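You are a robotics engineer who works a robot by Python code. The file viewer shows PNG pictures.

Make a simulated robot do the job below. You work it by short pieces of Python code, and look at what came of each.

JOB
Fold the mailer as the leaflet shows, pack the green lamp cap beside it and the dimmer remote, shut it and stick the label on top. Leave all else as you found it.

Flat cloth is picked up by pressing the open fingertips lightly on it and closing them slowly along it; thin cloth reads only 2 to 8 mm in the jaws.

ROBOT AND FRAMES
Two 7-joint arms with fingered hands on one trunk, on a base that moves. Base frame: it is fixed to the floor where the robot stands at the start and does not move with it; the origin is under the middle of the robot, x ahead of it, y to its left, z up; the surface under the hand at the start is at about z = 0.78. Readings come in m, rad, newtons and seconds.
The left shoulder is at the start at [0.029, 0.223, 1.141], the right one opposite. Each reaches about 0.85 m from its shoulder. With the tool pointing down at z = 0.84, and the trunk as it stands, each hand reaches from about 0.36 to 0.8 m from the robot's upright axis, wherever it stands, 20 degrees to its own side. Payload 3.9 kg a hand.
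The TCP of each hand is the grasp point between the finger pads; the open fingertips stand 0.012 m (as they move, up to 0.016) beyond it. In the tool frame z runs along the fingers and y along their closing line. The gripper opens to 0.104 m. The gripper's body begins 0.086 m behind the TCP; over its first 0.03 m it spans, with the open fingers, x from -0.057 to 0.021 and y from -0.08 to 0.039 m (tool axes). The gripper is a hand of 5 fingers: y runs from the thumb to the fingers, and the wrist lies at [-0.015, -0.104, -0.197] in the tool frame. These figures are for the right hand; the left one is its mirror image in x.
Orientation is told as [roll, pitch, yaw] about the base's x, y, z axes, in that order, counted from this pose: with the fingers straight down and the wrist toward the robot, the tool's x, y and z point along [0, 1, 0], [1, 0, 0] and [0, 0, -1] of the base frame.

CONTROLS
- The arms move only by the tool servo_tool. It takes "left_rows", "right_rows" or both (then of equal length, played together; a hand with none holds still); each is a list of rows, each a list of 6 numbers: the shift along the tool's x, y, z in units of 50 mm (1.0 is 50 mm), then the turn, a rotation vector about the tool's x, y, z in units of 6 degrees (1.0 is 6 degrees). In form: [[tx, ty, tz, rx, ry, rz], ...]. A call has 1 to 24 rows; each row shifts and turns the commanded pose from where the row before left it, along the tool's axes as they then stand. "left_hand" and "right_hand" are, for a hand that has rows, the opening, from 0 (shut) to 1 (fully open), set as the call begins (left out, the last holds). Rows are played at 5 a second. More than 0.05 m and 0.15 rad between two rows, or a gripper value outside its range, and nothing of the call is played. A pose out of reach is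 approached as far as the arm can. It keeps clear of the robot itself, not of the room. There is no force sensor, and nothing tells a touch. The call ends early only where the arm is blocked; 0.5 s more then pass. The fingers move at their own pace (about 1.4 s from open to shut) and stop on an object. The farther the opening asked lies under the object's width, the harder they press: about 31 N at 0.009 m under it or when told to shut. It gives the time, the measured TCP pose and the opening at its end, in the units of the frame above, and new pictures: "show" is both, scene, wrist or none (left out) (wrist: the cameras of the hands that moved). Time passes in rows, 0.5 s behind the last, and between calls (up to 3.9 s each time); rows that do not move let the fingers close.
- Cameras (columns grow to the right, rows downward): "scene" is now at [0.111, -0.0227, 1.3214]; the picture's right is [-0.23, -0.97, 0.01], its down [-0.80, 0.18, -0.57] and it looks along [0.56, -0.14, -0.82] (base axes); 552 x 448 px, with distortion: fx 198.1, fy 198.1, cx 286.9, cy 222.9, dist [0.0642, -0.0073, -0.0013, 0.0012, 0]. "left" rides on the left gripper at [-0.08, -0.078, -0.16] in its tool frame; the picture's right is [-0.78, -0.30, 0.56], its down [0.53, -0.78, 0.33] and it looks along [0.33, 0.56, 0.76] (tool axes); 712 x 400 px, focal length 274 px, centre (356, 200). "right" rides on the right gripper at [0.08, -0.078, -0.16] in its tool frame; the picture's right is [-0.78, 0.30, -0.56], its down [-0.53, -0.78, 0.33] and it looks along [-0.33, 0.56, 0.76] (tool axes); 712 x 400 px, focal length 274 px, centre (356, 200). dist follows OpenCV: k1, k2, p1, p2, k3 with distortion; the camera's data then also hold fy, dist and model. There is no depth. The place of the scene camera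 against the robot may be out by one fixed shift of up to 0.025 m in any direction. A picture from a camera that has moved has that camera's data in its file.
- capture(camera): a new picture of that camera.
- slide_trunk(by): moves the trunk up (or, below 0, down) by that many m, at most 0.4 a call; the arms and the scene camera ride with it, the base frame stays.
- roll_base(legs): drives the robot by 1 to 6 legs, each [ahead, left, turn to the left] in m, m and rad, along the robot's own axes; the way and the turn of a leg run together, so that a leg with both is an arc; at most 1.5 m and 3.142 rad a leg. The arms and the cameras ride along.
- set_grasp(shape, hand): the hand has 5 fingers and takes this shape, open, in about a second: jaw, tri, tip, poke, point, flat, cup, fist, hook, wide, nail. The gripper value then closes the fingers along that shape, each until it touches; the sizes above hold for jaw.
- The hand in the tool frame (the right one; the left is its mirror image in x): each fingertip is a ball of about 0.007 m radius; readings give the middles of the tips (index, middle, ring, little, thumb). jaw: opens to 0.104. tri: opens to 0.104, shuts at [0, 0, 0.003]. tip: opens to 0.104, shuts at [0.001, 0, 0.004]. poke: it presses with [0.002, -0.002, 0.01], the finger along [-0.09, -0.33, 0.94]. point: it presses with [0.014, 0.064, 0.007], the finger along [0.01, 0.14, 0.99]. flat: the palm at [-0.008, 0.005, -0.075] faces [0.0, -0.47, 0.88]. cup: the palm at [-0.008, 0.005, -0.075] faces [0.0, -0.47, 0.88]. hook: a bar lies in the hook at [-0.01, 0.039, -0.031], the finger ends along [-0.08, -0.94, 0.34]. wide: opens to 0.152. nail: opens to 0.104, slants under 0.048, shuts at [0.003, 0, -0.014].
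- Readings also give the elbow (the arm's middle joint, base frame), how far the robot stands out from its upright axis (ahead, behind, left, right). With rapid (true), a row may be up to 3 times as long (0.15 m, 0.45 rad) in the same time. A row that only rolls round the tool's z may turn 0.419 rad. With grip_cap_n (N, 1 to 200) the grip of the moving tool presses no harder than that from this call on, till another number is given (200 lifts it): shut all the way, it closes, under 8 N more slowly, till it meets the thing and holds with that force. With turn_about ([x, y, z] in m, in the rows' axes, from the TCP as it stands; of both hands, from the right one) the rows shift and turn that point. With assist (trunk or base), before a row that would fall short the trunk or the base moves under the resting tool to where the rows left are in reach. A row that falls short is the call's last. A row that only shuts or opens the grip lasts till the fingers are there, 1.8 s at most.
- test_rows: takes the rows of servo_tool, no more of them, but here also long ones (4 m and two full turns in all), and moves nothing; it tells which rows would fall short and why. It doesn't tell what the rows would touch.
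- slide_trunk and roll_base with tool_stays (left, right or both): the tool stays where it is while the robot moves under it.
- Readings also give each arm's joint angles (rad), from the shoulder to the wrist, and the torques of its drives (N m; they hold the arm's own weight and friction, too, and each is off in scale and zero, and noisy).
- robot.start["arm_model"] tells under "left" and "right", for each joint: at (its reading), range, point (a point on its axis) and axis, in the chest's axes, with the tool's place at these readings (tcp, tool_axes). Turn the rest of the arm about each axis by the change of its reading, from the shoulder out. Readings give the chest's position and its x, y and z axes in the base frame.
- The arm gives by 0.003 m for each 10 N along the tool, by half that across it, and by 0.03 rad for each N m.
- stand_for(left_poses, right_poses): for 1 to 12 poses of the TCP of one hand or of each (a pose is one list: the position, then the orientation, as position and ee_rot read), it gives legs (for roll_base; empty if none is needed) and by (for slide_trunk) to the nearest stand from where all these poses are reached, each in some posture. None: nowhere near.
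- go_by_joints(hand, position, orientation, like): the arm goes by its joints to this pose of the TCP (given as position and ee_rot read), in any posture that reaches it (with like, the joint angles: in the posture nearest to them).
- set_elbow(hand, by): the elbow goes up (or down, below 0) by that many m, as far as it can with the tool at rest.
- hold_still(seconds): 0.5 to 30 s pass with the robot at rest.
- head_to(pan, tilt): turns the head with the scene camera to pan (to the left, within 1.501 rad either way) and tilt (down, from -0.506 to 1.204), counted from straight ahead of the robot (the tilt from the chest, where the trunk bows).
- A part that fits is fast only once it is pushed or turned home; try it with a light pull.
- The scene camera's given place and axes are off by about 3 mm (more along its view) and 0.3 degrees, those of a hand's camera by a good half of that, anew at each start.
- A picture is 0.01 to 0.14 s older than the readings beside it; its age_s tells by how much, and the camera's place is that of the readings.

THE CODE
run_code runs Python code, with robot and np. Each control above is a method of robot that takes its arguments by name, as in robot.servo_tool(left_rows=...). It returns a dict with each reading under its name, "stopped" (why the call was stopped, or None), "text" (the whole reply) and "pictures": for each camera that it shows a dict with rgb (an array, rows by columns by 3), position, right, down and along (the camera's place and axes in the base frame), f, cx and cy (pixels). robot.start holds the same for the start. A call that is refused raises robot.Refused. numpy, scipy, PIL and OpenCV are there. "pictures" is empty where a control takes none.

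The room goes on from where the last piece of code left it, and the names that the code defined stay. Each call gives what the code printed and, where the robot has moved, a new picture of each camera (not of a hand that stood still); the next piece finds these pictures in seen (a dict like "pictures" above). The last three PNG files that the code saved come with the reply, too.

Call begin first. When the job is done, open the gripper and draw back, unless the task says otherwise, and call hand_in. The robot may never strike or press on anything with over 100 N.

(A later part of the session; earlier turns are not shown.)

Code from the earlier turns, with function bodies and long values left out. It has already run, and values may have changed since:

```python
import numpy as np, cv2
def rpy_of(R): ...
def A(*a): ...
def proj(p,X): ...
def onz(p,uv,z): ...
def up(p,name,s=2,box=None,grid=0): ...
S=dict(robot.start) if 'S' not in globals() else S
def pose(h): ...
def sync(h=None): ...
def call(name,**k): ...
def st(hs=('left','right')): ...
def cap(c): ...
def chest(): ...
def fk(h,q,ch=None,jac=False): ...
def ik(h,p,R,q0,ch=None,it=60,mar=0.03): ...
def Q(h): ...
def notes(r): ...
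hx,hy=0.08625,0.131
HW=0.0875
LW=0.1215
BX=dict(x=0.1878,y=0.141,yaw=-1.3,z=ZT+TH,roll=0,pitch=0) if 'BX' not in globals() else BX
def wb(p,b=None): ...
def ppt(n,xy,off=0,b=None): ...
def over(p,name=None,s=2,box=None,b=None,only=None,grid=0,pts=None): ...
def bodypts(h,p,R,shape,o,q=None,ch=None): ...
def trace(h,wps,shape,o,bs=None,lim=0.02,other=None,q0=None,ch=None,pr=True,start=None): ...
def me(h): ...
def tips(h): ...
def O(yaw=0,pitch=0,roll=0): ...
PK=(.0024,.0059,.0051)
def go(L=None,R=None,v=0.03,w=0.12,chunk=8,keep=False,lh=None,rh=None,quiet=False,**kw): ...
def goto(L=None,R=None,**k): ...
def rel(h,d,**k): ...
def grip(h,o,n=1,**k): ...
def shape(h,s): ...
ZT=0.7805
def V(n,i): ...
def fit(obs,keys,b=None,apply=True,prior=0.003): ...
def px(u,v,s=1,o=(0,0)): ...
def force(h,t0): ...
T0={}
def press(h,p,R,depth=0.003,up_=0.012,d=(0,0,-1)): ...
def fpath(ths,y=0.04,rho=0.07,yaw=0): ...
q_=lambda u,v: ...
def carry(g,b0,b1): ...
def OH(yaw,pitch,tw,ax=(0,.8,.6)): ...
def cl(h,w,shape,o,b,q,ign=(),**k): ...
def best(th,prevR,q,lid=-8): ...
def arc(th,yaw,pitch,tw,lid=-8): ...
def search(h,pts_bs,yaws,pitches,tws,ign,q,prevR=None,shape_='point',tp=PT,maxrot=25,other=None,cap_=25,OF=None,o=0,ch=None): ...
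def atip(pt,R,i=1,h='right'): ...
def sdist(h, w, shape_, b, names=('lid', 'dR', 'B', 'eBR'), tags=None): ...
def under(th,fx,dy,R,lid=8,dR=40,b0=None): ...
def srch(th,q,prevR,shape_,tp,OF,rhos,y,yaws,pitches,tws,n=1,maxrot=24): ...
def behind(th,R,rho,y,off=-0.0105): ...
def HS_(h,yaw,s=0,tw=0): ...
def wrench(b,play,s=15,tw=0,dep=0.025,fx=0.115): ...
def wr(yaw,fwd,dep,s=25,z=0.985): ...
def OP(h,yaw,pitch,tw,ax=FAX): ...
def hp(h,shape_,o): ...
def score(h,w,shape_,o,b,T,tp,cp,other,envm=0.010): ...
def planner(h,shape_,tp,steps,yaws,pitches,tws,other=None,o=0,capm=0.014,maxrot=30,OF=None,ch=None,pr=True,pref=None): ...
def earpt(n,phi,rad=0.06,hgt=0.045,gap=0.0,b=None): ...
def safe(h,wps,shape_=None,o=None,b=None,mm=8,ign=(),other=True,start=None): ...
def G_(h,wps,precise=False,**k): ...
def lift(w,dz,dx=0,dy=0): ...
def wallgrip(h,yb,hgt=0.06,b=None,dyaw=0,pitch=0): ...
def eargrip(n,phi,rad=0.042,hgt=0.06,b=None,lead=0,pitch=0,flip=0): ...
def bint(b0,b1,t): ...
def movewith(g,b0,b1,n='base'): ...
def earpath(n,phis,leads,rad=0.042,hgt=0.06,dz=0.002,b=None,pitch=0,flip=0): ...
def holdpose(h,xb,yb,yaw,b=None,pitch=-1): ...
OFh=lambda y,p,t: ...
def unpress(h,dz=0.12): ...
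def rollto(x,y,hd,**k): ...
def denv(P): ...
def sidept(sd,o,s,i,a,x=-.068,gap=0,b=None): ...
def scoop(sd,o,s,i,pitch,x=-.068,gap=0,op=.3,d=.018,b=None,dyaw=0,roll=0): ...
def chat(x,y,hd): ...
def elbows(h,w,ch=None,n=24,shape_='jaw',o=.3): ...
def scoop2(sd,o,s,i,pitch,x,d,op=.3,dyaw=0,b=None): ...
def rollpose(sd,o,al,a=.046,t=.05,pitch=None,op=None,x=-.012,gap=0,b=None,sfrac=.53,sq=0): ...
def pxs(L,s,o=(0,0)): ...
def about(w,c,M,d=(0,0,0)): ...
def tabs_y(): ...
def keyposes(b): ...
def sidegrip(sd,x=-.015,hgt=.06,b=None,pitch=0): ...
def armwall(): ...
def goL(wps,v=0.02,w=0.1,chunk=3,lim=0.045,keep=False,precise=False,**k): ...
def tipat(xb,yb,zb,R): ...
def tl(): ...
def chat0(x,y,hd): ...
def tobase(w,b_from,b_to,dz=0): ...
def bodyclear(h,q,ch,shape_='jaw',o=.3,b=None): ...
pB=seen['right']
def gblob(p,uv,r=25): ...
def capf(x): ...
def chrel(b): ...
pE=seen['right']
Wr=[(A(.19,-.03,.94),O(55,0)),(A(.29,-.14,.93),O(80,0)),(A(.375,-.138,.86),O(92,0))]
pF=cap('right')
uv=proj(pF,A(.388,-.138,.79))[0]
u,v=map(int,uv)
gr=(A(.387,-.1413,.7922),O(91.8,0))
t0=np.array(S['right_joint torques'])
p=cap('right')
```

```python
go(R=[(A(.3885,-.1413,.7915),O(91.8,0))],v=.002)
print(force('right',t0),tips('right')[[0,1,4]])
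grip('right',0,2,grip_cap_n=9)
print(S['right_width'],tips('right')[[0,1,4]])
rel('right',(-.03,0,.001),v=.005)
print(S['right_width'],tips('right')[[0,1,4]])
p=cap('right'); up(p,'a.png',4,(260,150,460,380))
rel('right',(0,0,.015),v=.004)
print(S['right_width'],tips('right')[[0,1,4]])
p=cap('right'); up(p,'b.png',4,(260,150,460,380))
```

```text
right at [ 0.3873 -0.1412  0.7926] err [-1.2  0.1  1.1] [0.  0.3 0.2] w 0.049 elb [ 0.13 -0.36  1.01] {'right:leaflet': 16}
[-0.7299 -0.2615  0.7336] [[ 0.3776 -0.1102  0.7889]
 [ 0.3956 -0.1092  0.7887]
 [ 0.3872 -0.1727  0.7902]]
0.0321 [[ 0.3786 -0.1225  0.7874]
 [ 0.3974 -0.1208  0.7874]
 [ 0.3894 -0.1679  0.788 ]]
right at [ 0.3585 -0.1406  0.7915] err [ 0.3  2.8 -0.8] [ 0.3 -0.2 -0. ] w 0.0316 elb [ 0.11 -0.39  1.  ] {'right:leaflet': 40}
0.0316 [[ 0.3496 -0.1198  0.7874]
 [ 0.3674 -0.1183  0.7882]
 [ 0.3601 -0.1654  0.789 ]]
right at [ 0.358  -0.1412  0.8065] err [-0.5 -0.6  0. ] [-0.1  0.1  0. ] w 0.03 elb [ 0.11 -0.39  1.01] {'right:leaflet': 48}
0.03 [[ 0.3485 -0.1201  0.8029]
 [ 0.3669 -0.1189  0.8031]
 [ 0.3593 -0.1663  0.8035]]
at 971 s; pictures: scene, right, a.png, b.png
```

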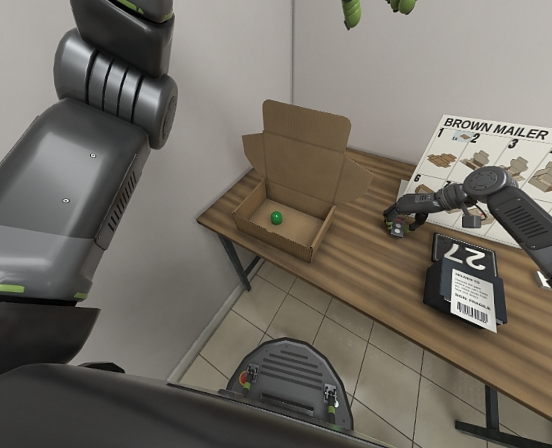

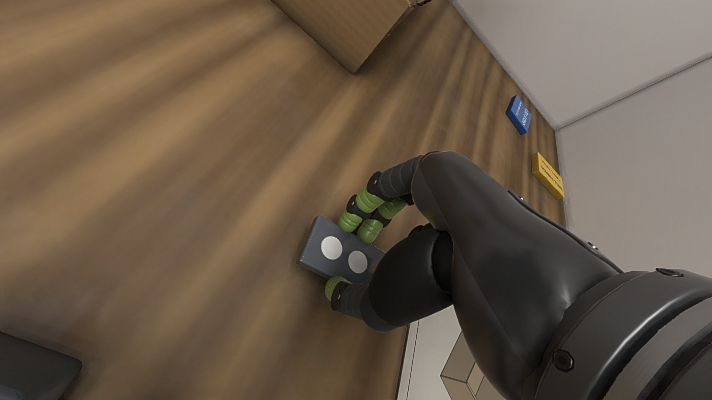

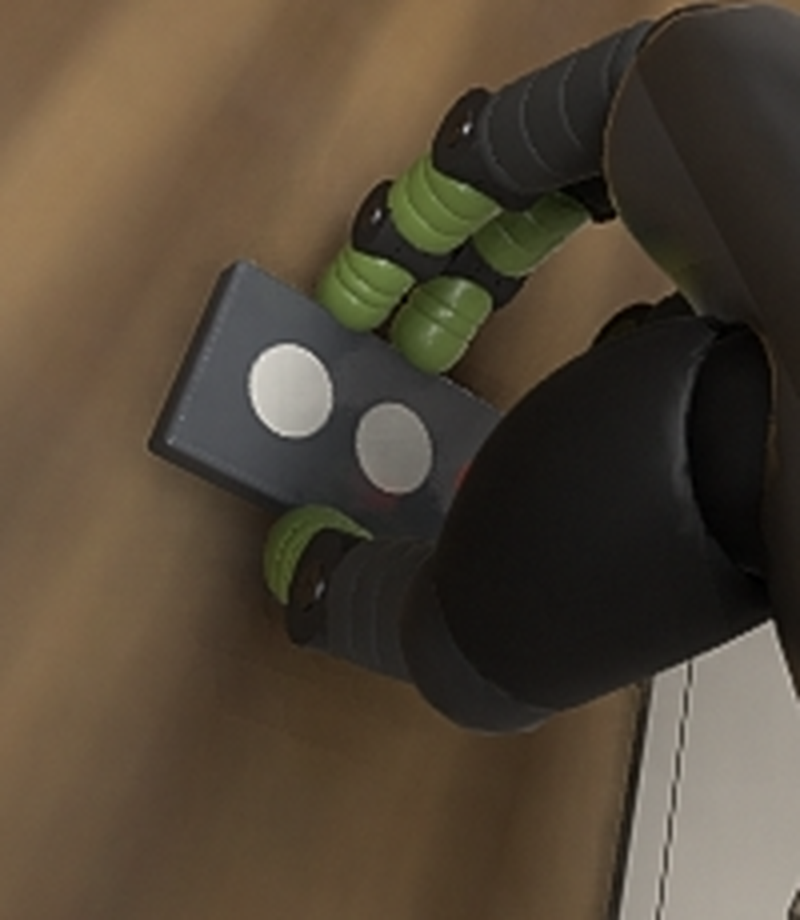

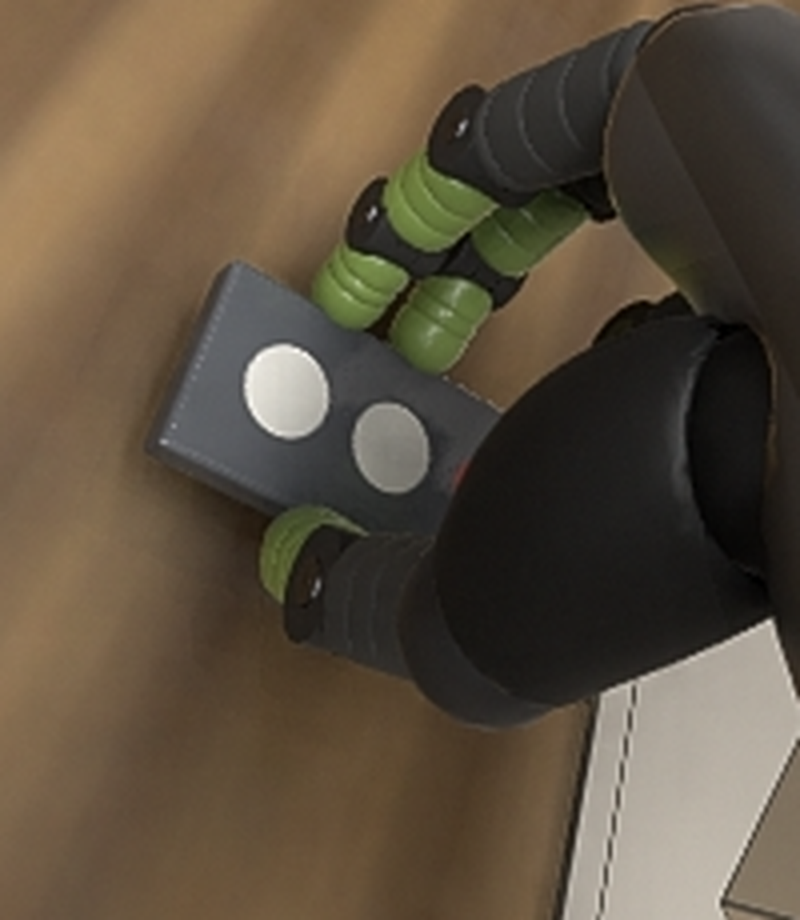

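```python
W1=[(A(.22,-.13,.81),O(75,0)),(A(.19,-.04,.81),O(58,0))]
safe('right',W1,mm=12); go(R=W1,v=.02,chunk=24); print(S['right_width'])
p=cap('right'); up(p,'a.png',4,(260,150,460,380))
W2=[(A(.19,-.03,.9),O(55,0)),(A(.197,.147,.9),O(55,0)),(A(.205,.147,.81),O(55,0))]
trace('right',W2,'tri',.3,lim=.03)
```

```text
right at [ 0.1893 -0.0374  0.8111] err [-0.7  2.6  1.1] [-0.1 -0.2 -0.1] w 0.03 elb [ 0.07 -0.42  0.96] 
0.03
0 [ 0.19 -0.03  0.9 ] e 0.000 m 0.34 [ 0.9  0.8 -0.9  2.2  0.9 -1.4  0.5] {}
1 [0.197 0.147 0.9  ] e 0.000 m 0.37 [ 1.1  0.2 -1.1  1.7  0.7 -1.4  0.6] {'oR:fing': 18, 'sR:fing': 17, 'eFR:fing': 29, 'eBR:fing': 28, 'iR:fing': 18, 'eFR:thumb': 22, 'oR:thumb': 19, 'sR:thumb': 18, 'iR:thumb': 20}
2 [0.205 0.147 0.81 ] e 0.000 m 0.61 [ 1.   0.3 -1.1  1.6  0.6 -1.2  0.5] {'lid:curl': 28, 'block:fore': 16, 'B:curl': 24, 'block:upper': 21, 'base:fing': 16, 'base:thumb': 17, 'B:palm': 28, 'lid:palm': 27, 'table:fing': 19, 'table:thumb': 20}
at 974 s; pictures: scene, right, a.png
```

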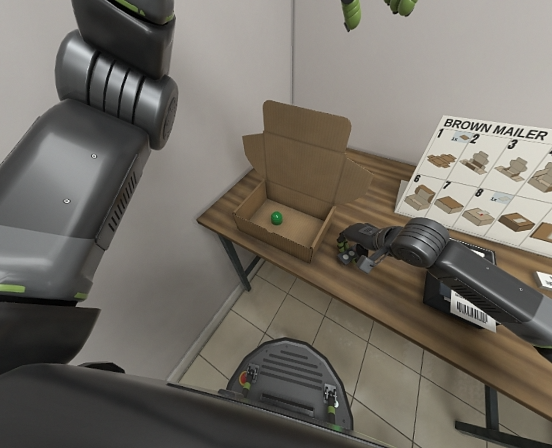

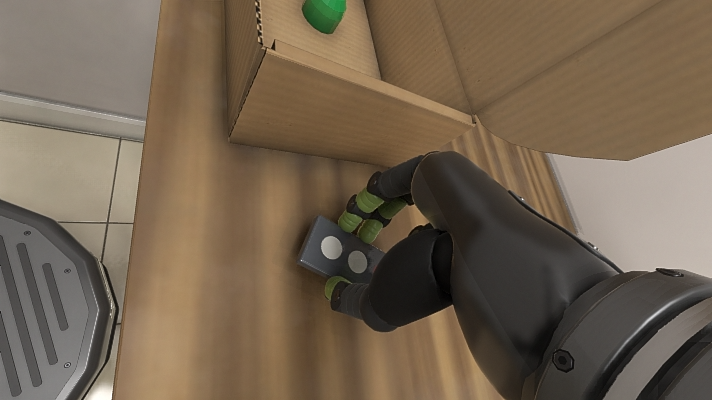

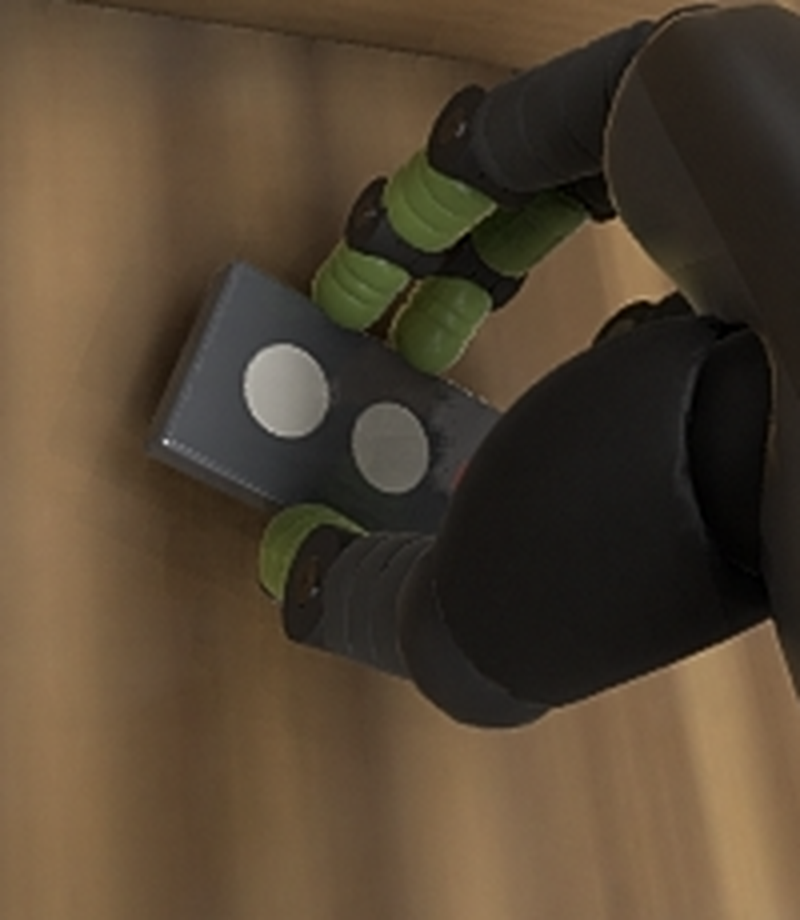

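```python
W2=[(A(.19,-.03,.905),O(55,0)),(A(.197,.147,.905),O(55,0)),(A(.205,.147,.85),O(55,0))]
go(R=W2,v=.018,chunk=24); print(S['right_width'],bodyclear('right',Q('right'),chest(),'tri'))
r=call('set_elbow',hand='right',by=.04); sync('right'); st('right')
W3=[(A(.205,.147,.803),O(55,0))]
trace('right',W3,'tri',.3,lim=.04)
goto(R=W3,v=.012); 
t0=np.array(S['right_joint torques'])
goto(R=[(A(.205,.147,.7945),O(55,0))],v=.003); print(force('right',t0),pose('right')[0])
p=cap('right'); up(p,'a.png',4,(260,150,460,380))
```

```text
right at [0.2057 0.1481 0.8498] err [ 0.7  1.1 -0.2] [ 0.  -0.2  0. ] w 0.0297 elb [ 0.13 -0.24  0.97] 
0.0297 (np.float64(0.028040162734667515), 'lid')
right p [0.206  0.146  0.8493] rpy [-0.1 -0.2 54.8] w 0.0297 tri q [ 1.17  0.3  -1.27  1.7   0.75 -1.23  0.66] elb [ 0.142 -0.246  0.998]
t 979.5 base [-0.2483, -0.0487, 0.301] chest [-0.2569, -0.0543, 1.1419]
0 [0.205 0.147 0.803] e 0.000 m 0.70 [ 1.1  0.3 -1.3  1.6  0.7 -1.1  0.6] {'base:fing': 9, 'B:palm': 27, 'B:curl': 24, 'lid:palm': 27, 'lid:curl': 25, 'base:thumb': 10, 'table:fing': 12, 'table:thumb': 13, 'sR:wrist': 34, 'iR:wrist': 35}
right at [0.2048 0.1488 0.8021] err [-0.2  1.8 -0.9] [-0.2  0.1  0.1] w 0.0306 elb [ 0.13 -0.25  0.98] 
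right at [0.2044 0.1439 0.7948] err [-0.6 -3.1  0.3] [-0.2  0.1  0.1] w 0.0306 elb [ 0.13 -0.25  0.98] 
[-0.428  -1.1894  1.0329] [0.2051 0.1477 0.7945]
at 983 s; pictures: scene, right, a.png
```

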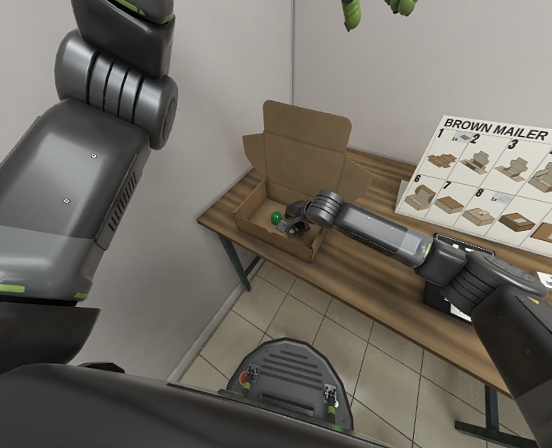

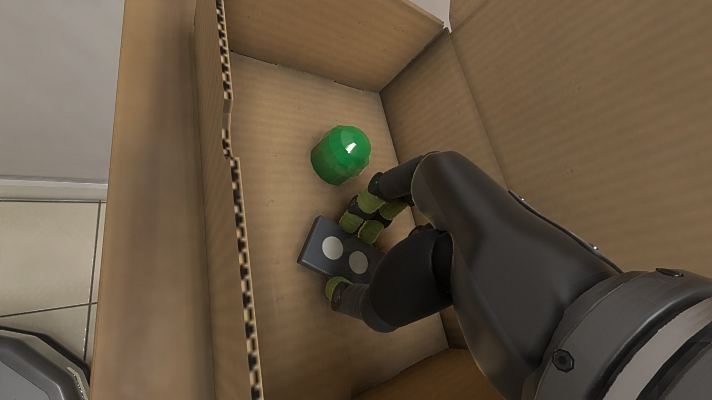

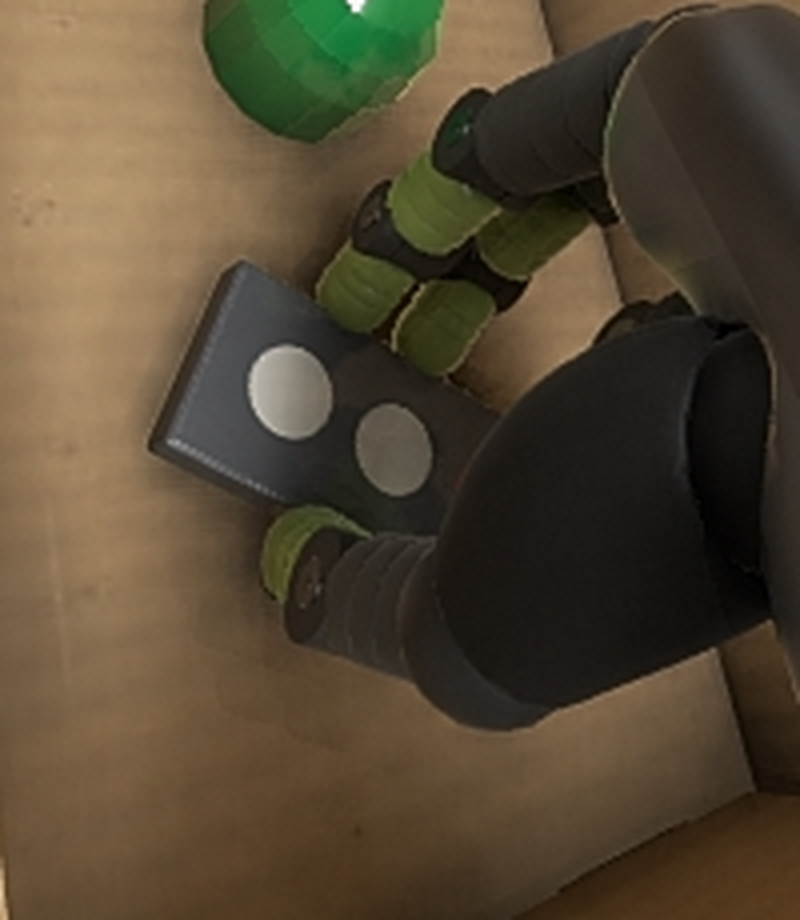

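```python
grip('right',.44,3)
W=[(A(.205,.147,.85),O(55,0)),(A(.19,.13,.93),O(50,0))]
go(R=W,v=.018)
p=cap('right'); over(p,'a.png',1.5); pG=p
```

```text
right at [0.1891 0.1297 0.9313] err [-0.9 -0.3  1.3] [-0.1  0.2 -0.3] w 0.0459 elb [ 0.15 -0.25  1.04]
at 987 s; pictures: scene, right, a.png
```

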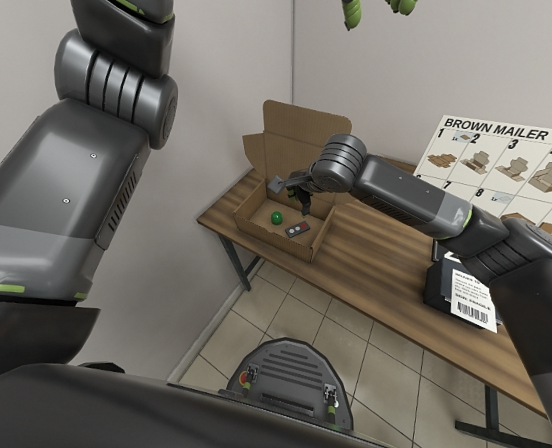

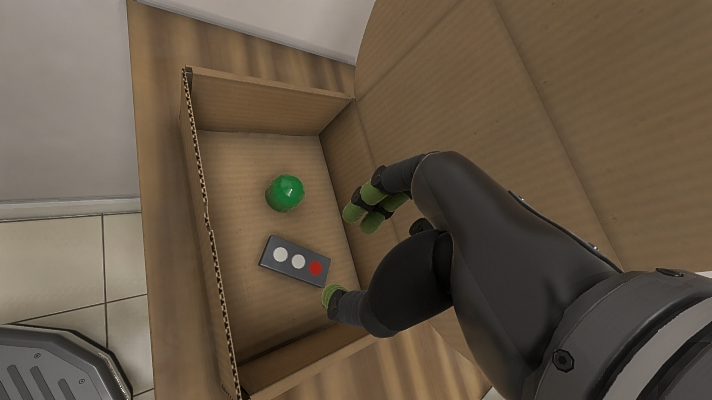

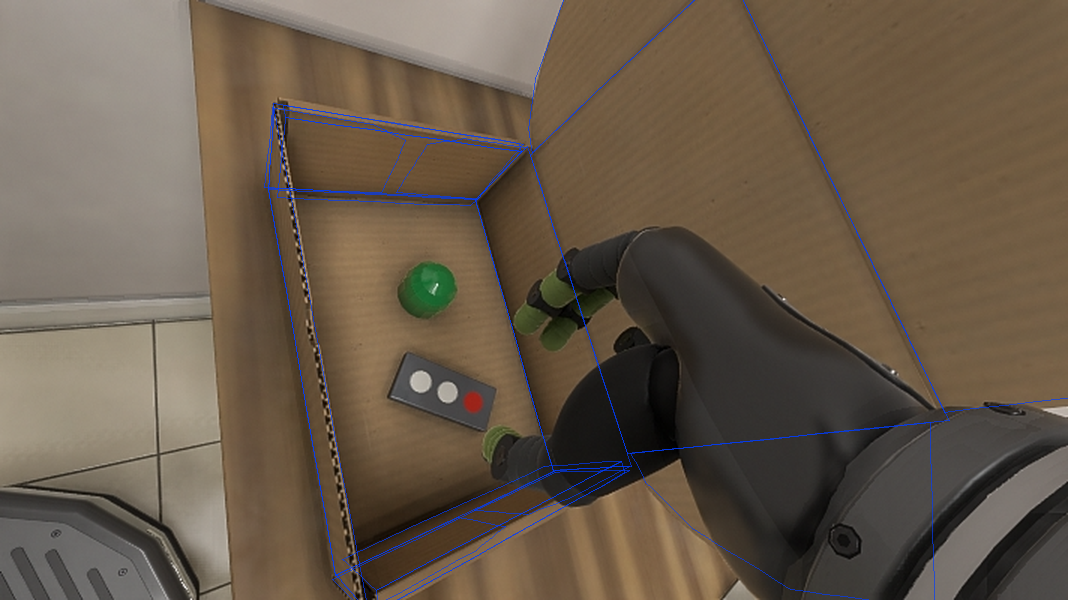

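```python
ITEMS={'cap':wb(A(.212,.228,.783))[:2],'rem':wb(onz(pG,[px(447,392,1.5)],.791)[0])[:2]}; print(ITEMS)
W=[(A(.17,.05,.97),O(48,0)),(A(.2,-.22,1.0),O(42,3))]
safe('right',W,mm=15); go(R=W,v=.03)
r=call('slide_trunk',by=0.077); print(notes(r)); sync()
B3=(-.375,-.1,.15); ch=chrel(B3)
print(bodyclear('left',Q('left'),ch),bodyclear('right',Q('right'),ch,'tri',.4))
rollto(*B3); sync(); shape('right','jaw'); grip('right',.4,1); st()
```

```text
{'cap': array([0.0088, 0.044 ]), 'rem': array([ 0.0066, -0.0437])}
right at [ 0.201  -0.2191  0.9972] err [ 1.   0.9 -2.8] [-0.3 -0.1  0.3] w 0.0459 elb [-0.03 -0.56  1.14] 
[]
(np.float64(0.1275720588470629), 'self') (np.float64(0.1424043102526168), 'self')
[] [-0.375, -0.1028, 0.151]
left p [ 0.0418 -0.0697  1.3711] rpy [ -0.1  -8.1 -56.6] w 0.0353 jaw q [ 1.75  0.11 -0.56  1.41  1.42 -1.83  0.15] elb [-0.083  0.194  1.292]
right p [ 0.0448 -0.334   1.0782] rpy [-0.1 -2.7 33.7] w 0.0421 jaw q [ 0.78  1.43 -0.52  2.27  1.41 -1.18  0.37] elb [-0.227 -0.632  1.191]
t 998.4 base [-0.375, -0.1028, 0.151] chest [-0.4012, -0.1089, 1.2206]
at 998 s; pictures: scene, right, left
```

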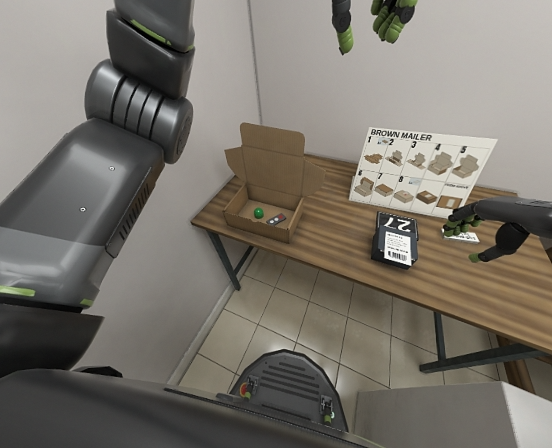

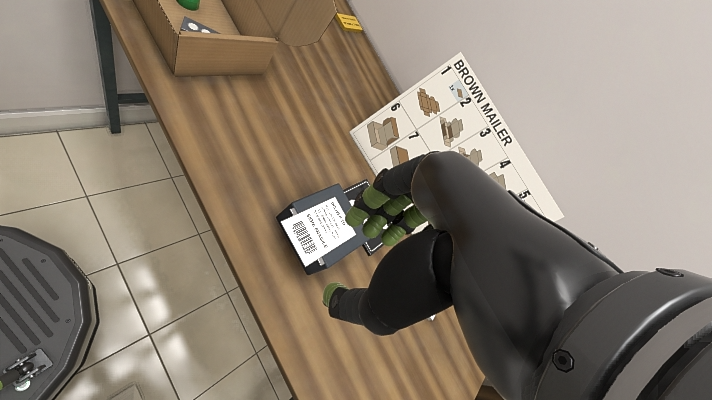

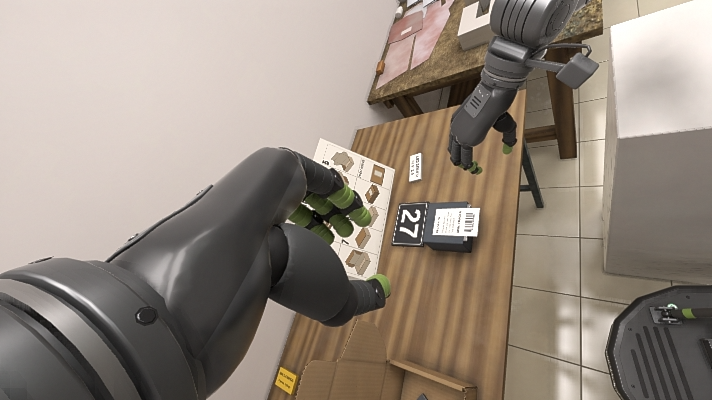

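```python
X0=hx+HW
def flappt(n,th,l=.052,d=.052,gap=0,b=None,lid=None):
    b=dict(BX if b is None else b,**{n:th})
    if lid is not None: b['lid']=lid
    s=1 if n=='dL' else -1
    return ppt(n,(X0+l,s*(LW+d)),-0.0095-gap,b),b,(n,)
def fake(h,w,ch=None,shape_='jaw',o=0):
    q,e=ik(h,*w,{'left':[.7,.2,-.8,1.5,.3,-1.5,.7],'right':[1.0,.6,-1,1.8,.6,-1.4,.7]}[h],ch); return bodypts(h,*w,shape_,o,q,ch)
bT=dict(BX,x=.21,y=-.02,yaw=0,dR=0,dL=0)
ths=[0,20,45,70,95,115,135]; lids=[-3,3,5,2,-3,-8,-14]
import time; t=time.time()
for base in [B3,(-.31,-.09,.1)]:
    ch=chrel(base); print(base)
    hl=wallgrip('left',.04,b=bT,dyaw=-10)
    P=planner('right','poke',PK,[flappt('dR',a,b=bT,lid=l_) for a,l_ in zip(ths,lids)],range(-15,76,15),range(-10,51,20),range(0,81,20),other=fake('left',hl,ch),OF=O,ch=ch)
print(time.time()-t, np.degrees(rpy_of(hl[1])))
```

```text
(-0.375, -0.1, 0.15)
0 (15, 30, 60) [ 0.312 -0.2    0.919] (2, 'dR:thumb', 0.15)
1 (15, 10, 60) [ 0.288 -0.201  0.922] (1, 'dR:thumb', 0.7)
2 (15, -10, 60) [ 0.265 -0.192  0.923] (7, 'dR:thumb', 0.8)
3 (15, -10, 60) [ 0.252 -0.175  0.925] (12, 'arm', 0.91)
4 (15, -10, 40) [ 0.25  -0.153  0.931] (15, 'dR:fing', 0.89)
5 (0, -10, 40) [ 0.255 -0.133  0.935] (15, 'arm', 0.89)
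6 (-15, -10, 20) [ 0.268 -0.114  0.938] (11, 'dR:curl', 0.67)
(-0.31, -0.09, 0.1)
0 (15, 10, 80) [ 0.312 -0.2    0.919] (4, 'block:wrist', 0.41)
1 (30, 30, 60) [ 0.29  -0.201  0.92 ] (10, 'dR:thumb', 0.52)
2 (30, 10, 60) [ 0.267 -0.193  0.921] (15, 'dR:thumb', 0.82)
3 (30, -10, 60) [ 0.254 -0.176  0.925] (21, 'dR:fing', 0.75)
4 (15, -10, 40) [ 0.25  -0.153  0.931] (15, 'dR:fing', 0.91)
5 (0, -10, 40) [ 0.255 -0.133  0.935] (15, 'arm', 0.93)
6 (-15, -10, 20) [ 0.268 -0.114  0.938] (11, 'dR:curl', 0.56)
23.97404932975769 [  0.   0. -10.]
at 998 s; pictures: none, as the robot has not moved
```

```python
for base,yb,yw in [((-.31,-.09,.1),-.02,0),((-.3,-.09,-.05),-.02,0),((-.31,-.09,.05),-.02,15)]:
    ch=chrel(base); print(base,yb,yw); bT=dict(BX,x=.21,y=yb,yaw=yw,dR=90,dL=0)
    hr=wallgrip('right',-.04,b=bT,dyaw=10)
    P=planner('left','poke',PK,[flappt('dL',a,b=bT,lid=l_) for a,l_ in zip(ths,lids)],range(-60+yw,16+yw,15),range(-10,51,20),range(-80,1,20),other=fake('right',hr,ch),OF=O,ch=ch)
    if P: print([ (fk('left',ik('left',*w,[.7,.2,-.8,1.5,.3,-1.5,.7],ch)[0],ch)[2][3]).round(2).tolist() for w in P])
```

```text
(-0.31, -0.09, 0.1) -0.02 0
0 (15, 10, -80) [0.309 0.157 0.919] (7, 'dL:fing', 0.63)
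1 (15, 30, -80) [0.286 0.158 0.918] (10, 'dL:thumb', 0.6)
2 (15, 30, -80) [0.263 0.149 0.917] (11, 'dL:thumb', 0.6)
3 (15, 30, -80) [0.25  0.132 0.919] (17, 'dL:thumb', 0.58)
4 (15, 30, -80) [0.248 0.111 0.923] (24, 'dL:thumb', 0.56)
5 (15, 30, -80) [0.255 0.092 0.927] (20, 'sL:curl', 0.54)
6 (15, 30, -80) [0.269 0.076 0.929] (14, 'sL:curl', 0.51)
[[-0.13, 0.24, 0.98], [-0.14, 0.24, 0.97], [-0.17, 0.24, 0.95], [-0.19, 0.24, 0.94], [-0.2, 0.23, 0.93], [-0.19, 0.22, 0.93], [-0.18, 0.21, 0.94]]
(-0.3, -0.09, -0.05) -0.02 0
0 (0, 10, -80) [0.31  0.159 0.919] (7, 'dL:thumb', 0.62)
1 (0, 30, -80) [0.288 0.159 0.918] (11, 'dL:thumb', 0.53)
2 (0, 30, -80) [0.265 0.15  0.917] (14, 'dL:thumb', 0.67)
3 (0, 30, -80) [0.252 0.134 0.919] (21, 'dL:thumb', 0.72)
4 (0, 30, -80) [0.25  0.112 0.923] (25, 'dL:fing', 0.69)
5 (0, 30, -80) [0.256 0.094 0.927] (19, 'sL:curl', 0.67)
6 (15, 30, -80) [0.269 0.076 0.929] (14, 'sL:curl', 0.59)
[[-0.07, 0.26, 1.0], [-0.08, 0.26, 0.99], [-0.11, 0.27, 0.97], [-0.14, 0.27, 0.96], [-0.14, 0.26, 0.95], [-0.14, 0.25, 0.95], [-0.11, 0.36, 1.05]]
(-0.31, -0.09, 0.05) -0.02 15
0 (15, 30, -80) [0.262 0.179 0.917] (9, 'dL:fing', 0.66)
1 (15, 30, -80) [0.239 0.173 0.918] (11, 'dL:thumb', 0.65)
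2 (15, 30, -80) [0.219 0.159 0.917] (14, 'dL:thumb', 0.64)
3 (15, 30, -80) [0.211 0.139 0.919] (21, 'dL:thumb', 0.62)
4 (15, 30, -80) [0.214 0.118 0.923] (25, 'dL:fing', 0.6)
5 (15, 30, -80) [0.225 0.102 0.927] (19, 'sL:curl', 0.58)
6 (30, 30, -80) [0.242 0.088 0.929] (14, 'sL:curl', 0.52)
[[-0.17, 0.26, 0.95], [-0.2, 0.26, 0.94], [-0.22, 0.26, 0.93], [-0.23, 0.25, 0.93], [-0.23, 0.24, 0.92], [-0.22, 0.24, 0.92], [-0.21, 0.32, 0.97]]
at 998 s; pictures: none, as the robot has not moved
```

```python
gl=wallgrip('left',.04,dyaw=-10)
Wl=[(A(.09,.1,1.05),O(-20,3)),lift(gl,.085)]
trace('left',Wl+[gl],'jaw',.35,other=me('right'))
safe('left',Wl)
goL(Wl,v=.035,w=.12,chunk=4,precise=True)
st('left')
p=cap('left'); over(p,'a.png',1.5)
```

```text
0 [0.09 0.1  1.05] e 0.000 m 0.18 [ 1.   0.6 -0.7  2.   0.9 -1.5  0.4] {}
1 [0.115 0.223 0.928] e 0.000 m 0.49 [ 0.7  0.8 -0.6  1.7  0.8 -1.2  0.3] {}
2 [0.115 0.223 0.843] e 0.000 m 0.81 [ 0.6  0.7 -0.7  1.6  0.8 -1.   0.2] {'F:fing': 16, 'F:thumb': 17}
left at [0.0809 0.0557 1.137 ] err [ 4.   2.  -0.6] [ 0.1 -0.  -0.1] w 0.0353 elb [-0.16  0.33  1.15] 
left at [0.1144 0.2014 0.9467] err [ 3.8 -1.1 -1.6] [-0.  -0.1 -0.1] w 0.0353 elb [-0.25  0.38  1.08] {'left:wallL': 42}
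elbow lowered [-0.25  0.35  1.04] 64
left at [0.1159 0.2248 0.9293] err [1.1 1.8 1.3] elb [-0.26  0.36  1.04] wall 59 {}
left p [0.1159 0.2248 0.9293] rpy [ 0.   0.  -9.4] w 0.0353 jaw q [ 0.71  0.75 -0.6   1.73  0.83 -1.27  0.25] elb [-0.256  0.358  1.042]
t 1007.3 base [-0.375, -0.1028, 0.151] chest [-0.4007, -0.1064, 1.2192]
at 1007 s; pictures: scene, left, a.png
```

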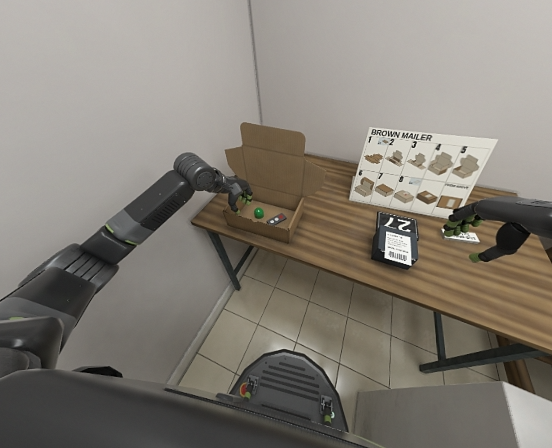

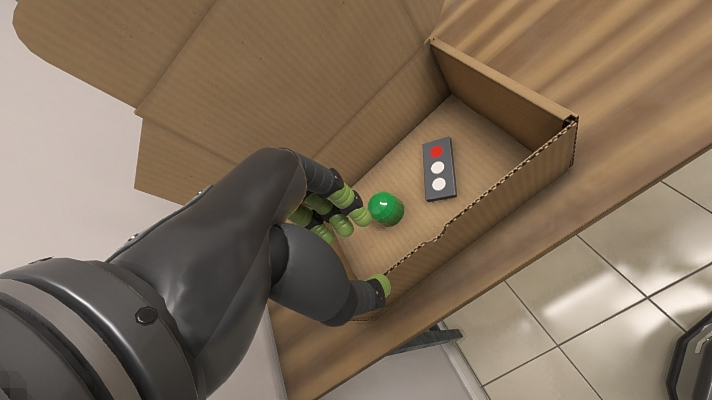

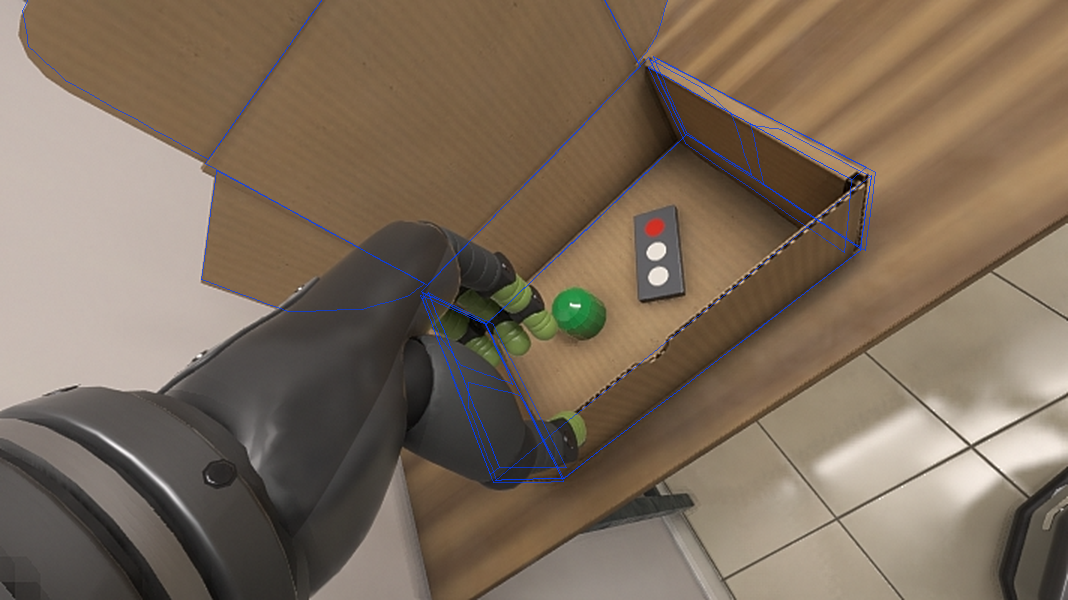

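```python
gl=wallgrip('left',.04,hgt=.052,dyaw=-10)
safe('left',[gl],o=.35); goL([gl],precise=True)
grip('left',0,3,grip_cap_n=28)
b0=dict(BX); b1=dict(BX,x=.207,y=0.0,yaw=0)
g0=(pose('left')[0],gl[1])
WL=[lift(g0,.004)]+[lift(movewith(g0,b0,bint(b0,b1,t)),.004) for t in np.linspace(0,1,4)[1:]]
goL(WL,v=.01,w=.05,chunk=6)
goL([lift(WL[-1],-.004)],v=.003,precise=True)
BX.update(b1)
p=cap('left'); over(p,'a.png',1.5)
p=cap('scene'); over(p,'b.png',3,(170,100,470,330))
```

```text
left at [0.1145 0.2227 0.8353] err [-0.4 -0.3  0.3] elb [-0.28  0.34  1.01] wall 76 {}
left at [0.1204 0.0379 0.8404] err [ 2.2 -1.4  1. ] elb [-0.22  0.24  0.97] wall 175 {}
left at [0.1176 0.0395 0.8352] err [-0.6  0.2 -0.2] elb [-0.22  0.25  0.97] wall 172 {}
at 1021 s; pictures: scene, left, a.png, b.png
```

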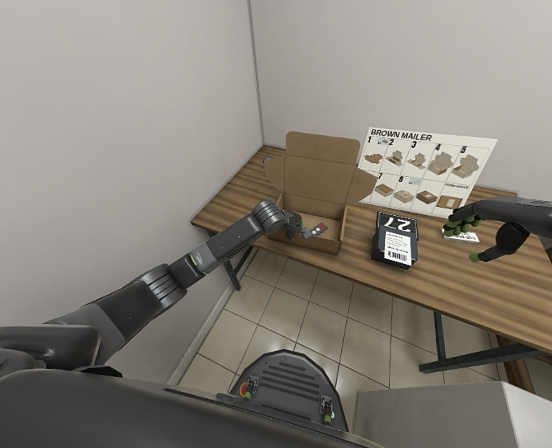

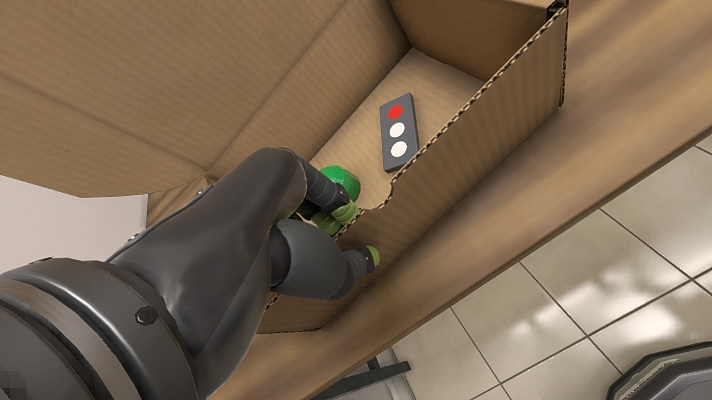

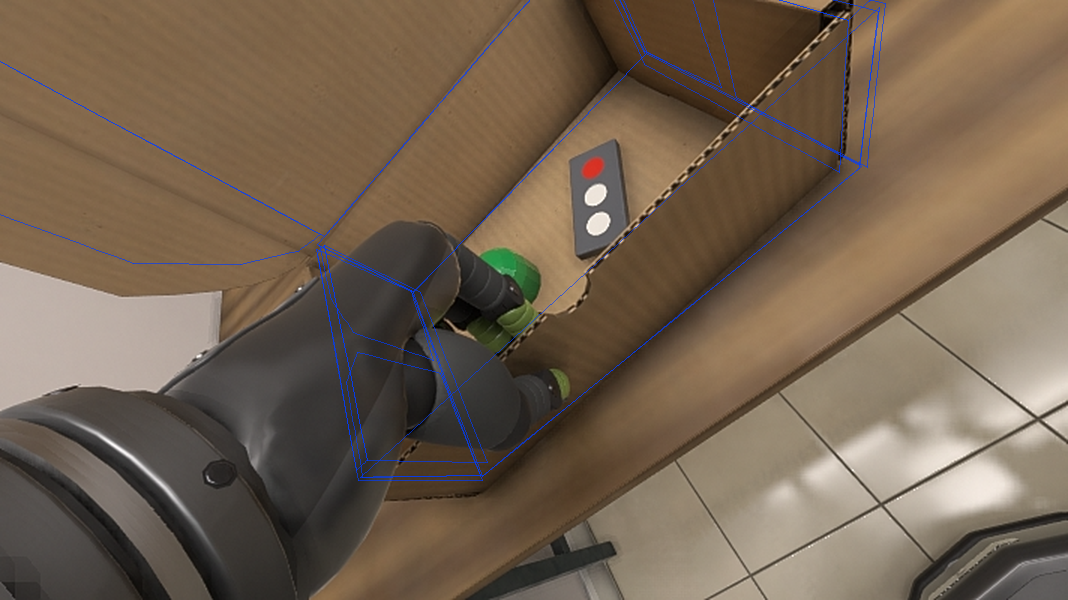

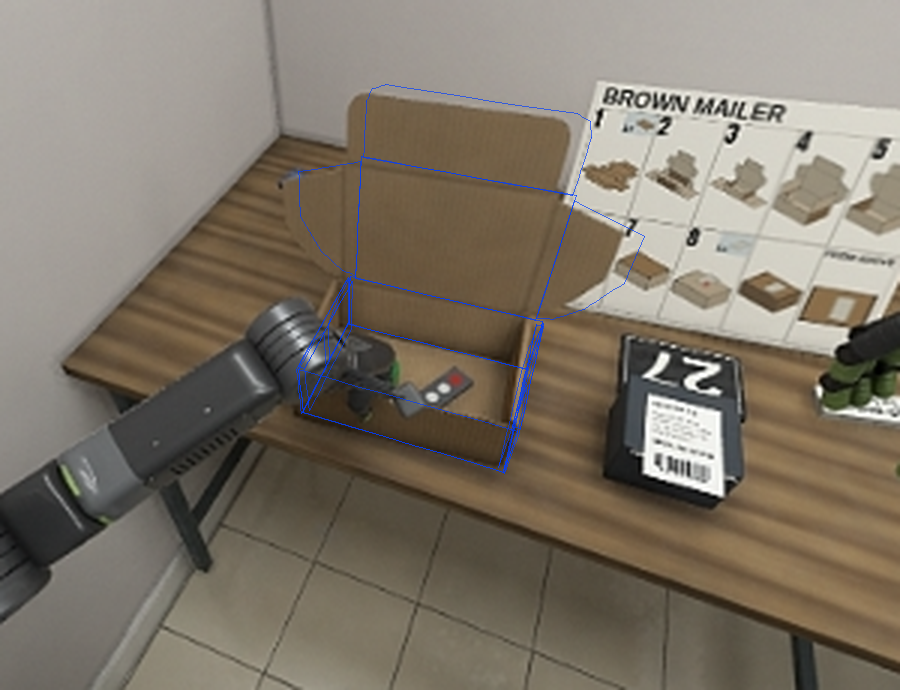

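```python
grip('left',.35,2)
p0,R_=pose('left'); goL([(p0+A(0,0,.095),R_)],v=.02); goL([(p0+A(-.05,0,.1),R_)],v=.02)
rollto(-.31,-.095,.1); sync(); st()
BX.update(y=.008,yaw=4)
pl=cap('left'); over(pl,'a.png',1.5)
pr_=cap('right'); over(pr_,'c.png',1.5)
ps=cap('scene'); over(ps,'b.png',3,(140,100,440,330))
```

```text
left at [0.1176 0.0385 0.9302] err [ 0.  -1.  -0.5] elb [-0.19  0.25  1.  ] wall 170 {}
left at [0.0672 0.0395 0.9371] err [-0.4  0.   1.4] elb [-0.22  0.26  0.98] wall 154 {}
[] [-0.3128, -0.0956, 0.097]
left p [0.137  0.0235 0.9365] rpy [ -0.3   0.1 -13.1] w 0.0372 jaw q [ 0.67  0.4  -0.73  2.    0.46 -1.6   0.57] elb [-0.131  0.263  0.985]
right p [ 0.0953 -0.349   1.0783] rpy [-0.1 -2.8 30.6] w 0.0417 jaw q [ 0.76  1.43 -0.49  2.27  1.41 -1.19  0.37] elb [-0.193 -0.634  1.19 ]
t 1027.6 base [-0.3128, -0.0956, 0.097] chest [-0.3382, -0.0983, 1.2204]
at 1028 s; pictures: scene, right, left, a.png, c.png, b.png
```

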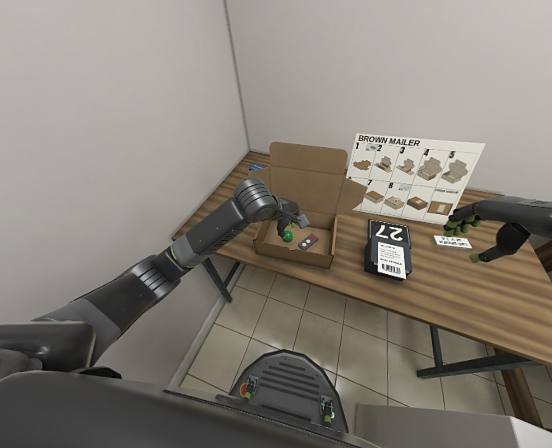

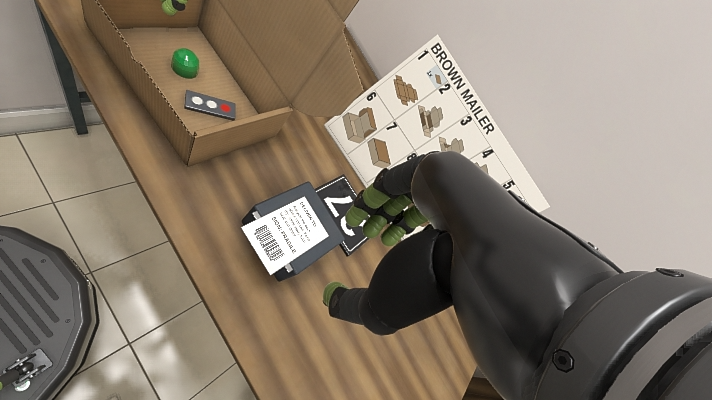

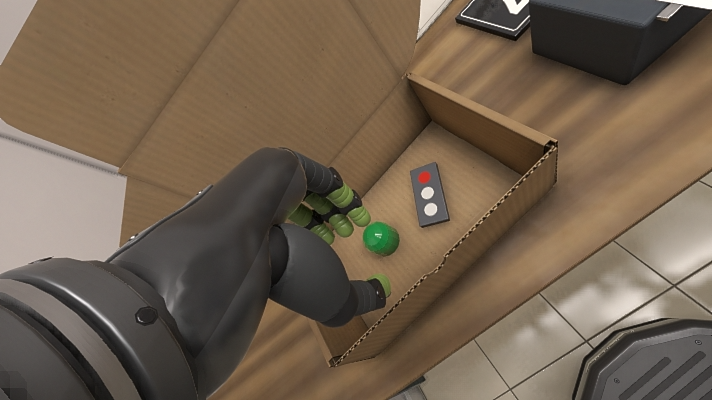

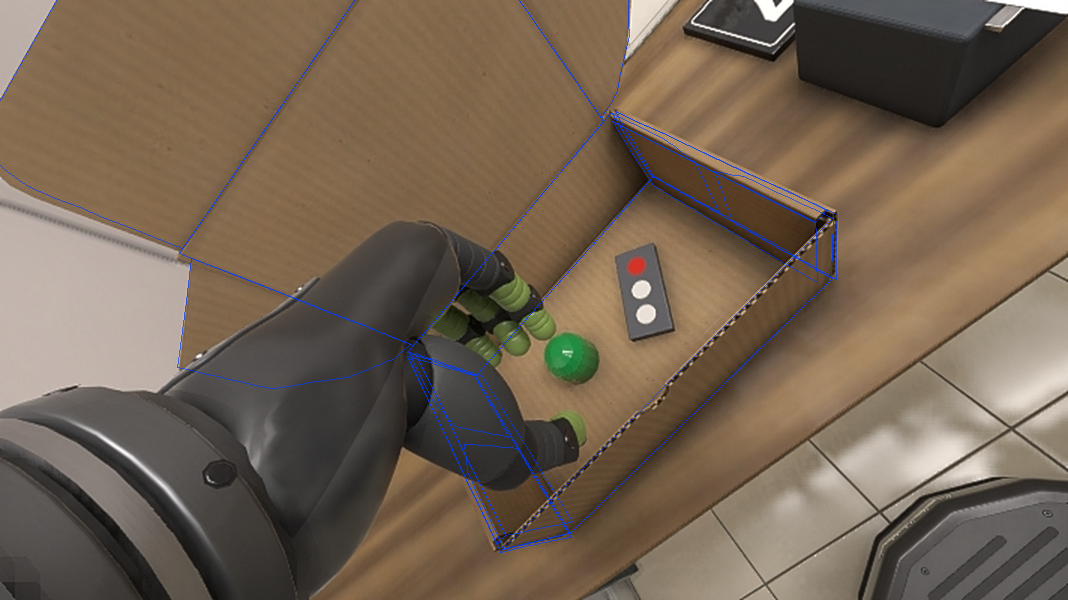

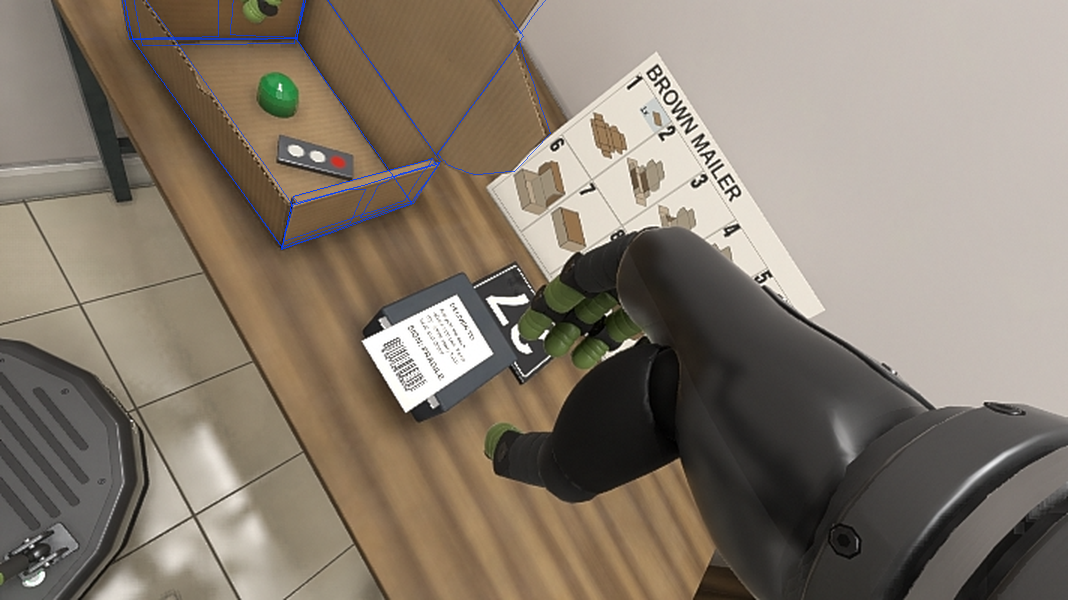

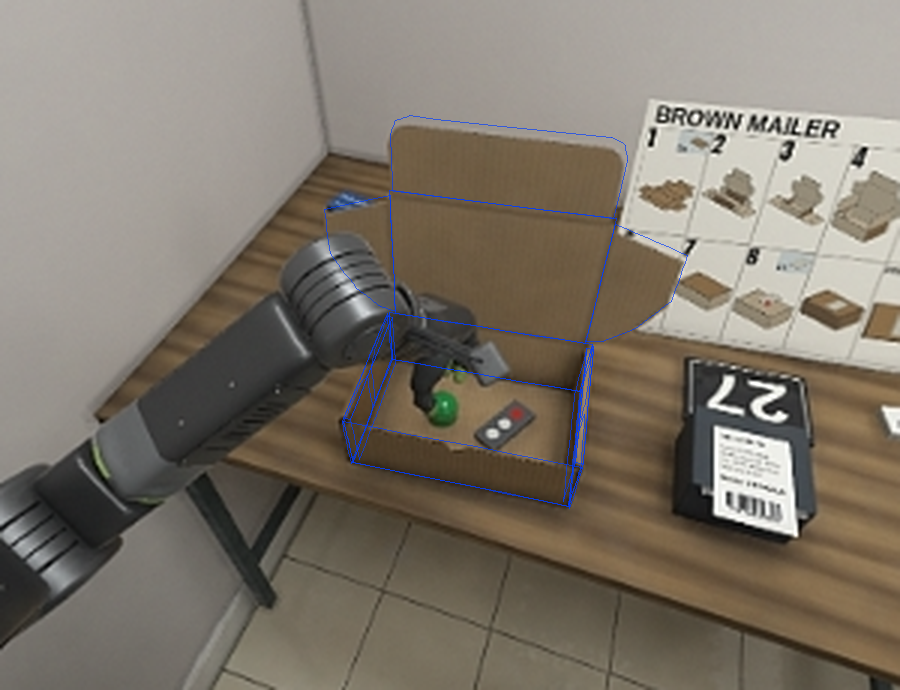

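```python
obs=[(pl,V('F',1),px(835,214,1.5)),(pl,V('F',2),px(503,547,1.5)),(pl,V('lid',2),px(179,252,1.5)),(pl,V('B',1),px(611,113,1.5)),(pl,V('dL',4),px(180,365,1.5)),(pr_,V('F',1),px(291,203,1.5)),(pr_,V('F',0),px(284,247,1.5)),(pr_,V('dR',4),px(516,45,1.5)),(pr_,V('dR',3),px(545,135,1.5))]
fit(obs,['x','y','yaw','lid','dR'])
gl=wallgrip('left',.025,hgt=.052,dyaw=-10)
safe('left',[lift(gl,.09),gl],o=.35); goL([lift(gl,.09)],precise=True); goL([gl],precise=True)
grip('left',0,3,grip_cap_n=28)
T0['left']=np.array(S['left_joint torques'])
rel('left',(0,0,-.006),v=.003); print(force('left',T0['left']))
ths=[0,20,45,70,95,115,135]; lids=[BX['lid'],3,5,2,-3,-8,-14]
PR=planner('right','poke',PK,[flappt('dR',a,lid=l_) for a,l_ in zip(ths,lids)],range(-15,61,15),range(-10,51,20),range(0,91,15),other=me('left'),OF=O)
```

```text
fit {'x': 0.2075, 'y': 0.007, 'yaw': 4.0, 'lid': -2.5, 'dR': -101.9} res px [ 0.5  0.3  0.2  1.3  0.9  0.7  0.9 11.7 33.2]
left at [0.1174 0.0249 0.926 ] err [-0.2 -0.9  1. ] elb [-0.14  0.26  0.98] wall 159 {}
left at [0.1188 0.0248 0.834 ] err [ 1.2 -1.  -1. ] elb [-0.19  0.26  0.95] wall 157 {}
left at [0.119  0.0245 0.8339] err [-0.3 -0.7  4.7] [-0.3 -0.4 -0. ] w 0.0004 elb [-0.19  0.26  0.95] 
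[-0.7423 -0.4763  9.4857]
0 (15, 10, 75) [ 0.321 -0.166  0.919] (5, 'dR:thumb', 0.53)
1 (30, 30, 60) [ 0.3   -0.168  0.92 ] (8, 'dR:thumb', 0.44)
2 (45, 30, 45) [ 0.277 -0.162  0.92 ] (17, 'dR:thumb', 0.67)
3 (45, 30, 45) [ 0.263 -0.146  0.922] (20, 'dR:fing', 0.79)
4 (60, 50, 30) [ 0.261 -0.124  0.925] (14, 'block:wrist', 0.65)
5 (45, 50, 15) [ 0.263 -0.105  0.929] (19, 'dR:curl', 0.81)
6 (45, 50, 15) [ 0.276 -0.087  0.931] (12, 'dR:curl', 0.8)
at 1035 s; pictures: scene, left
```

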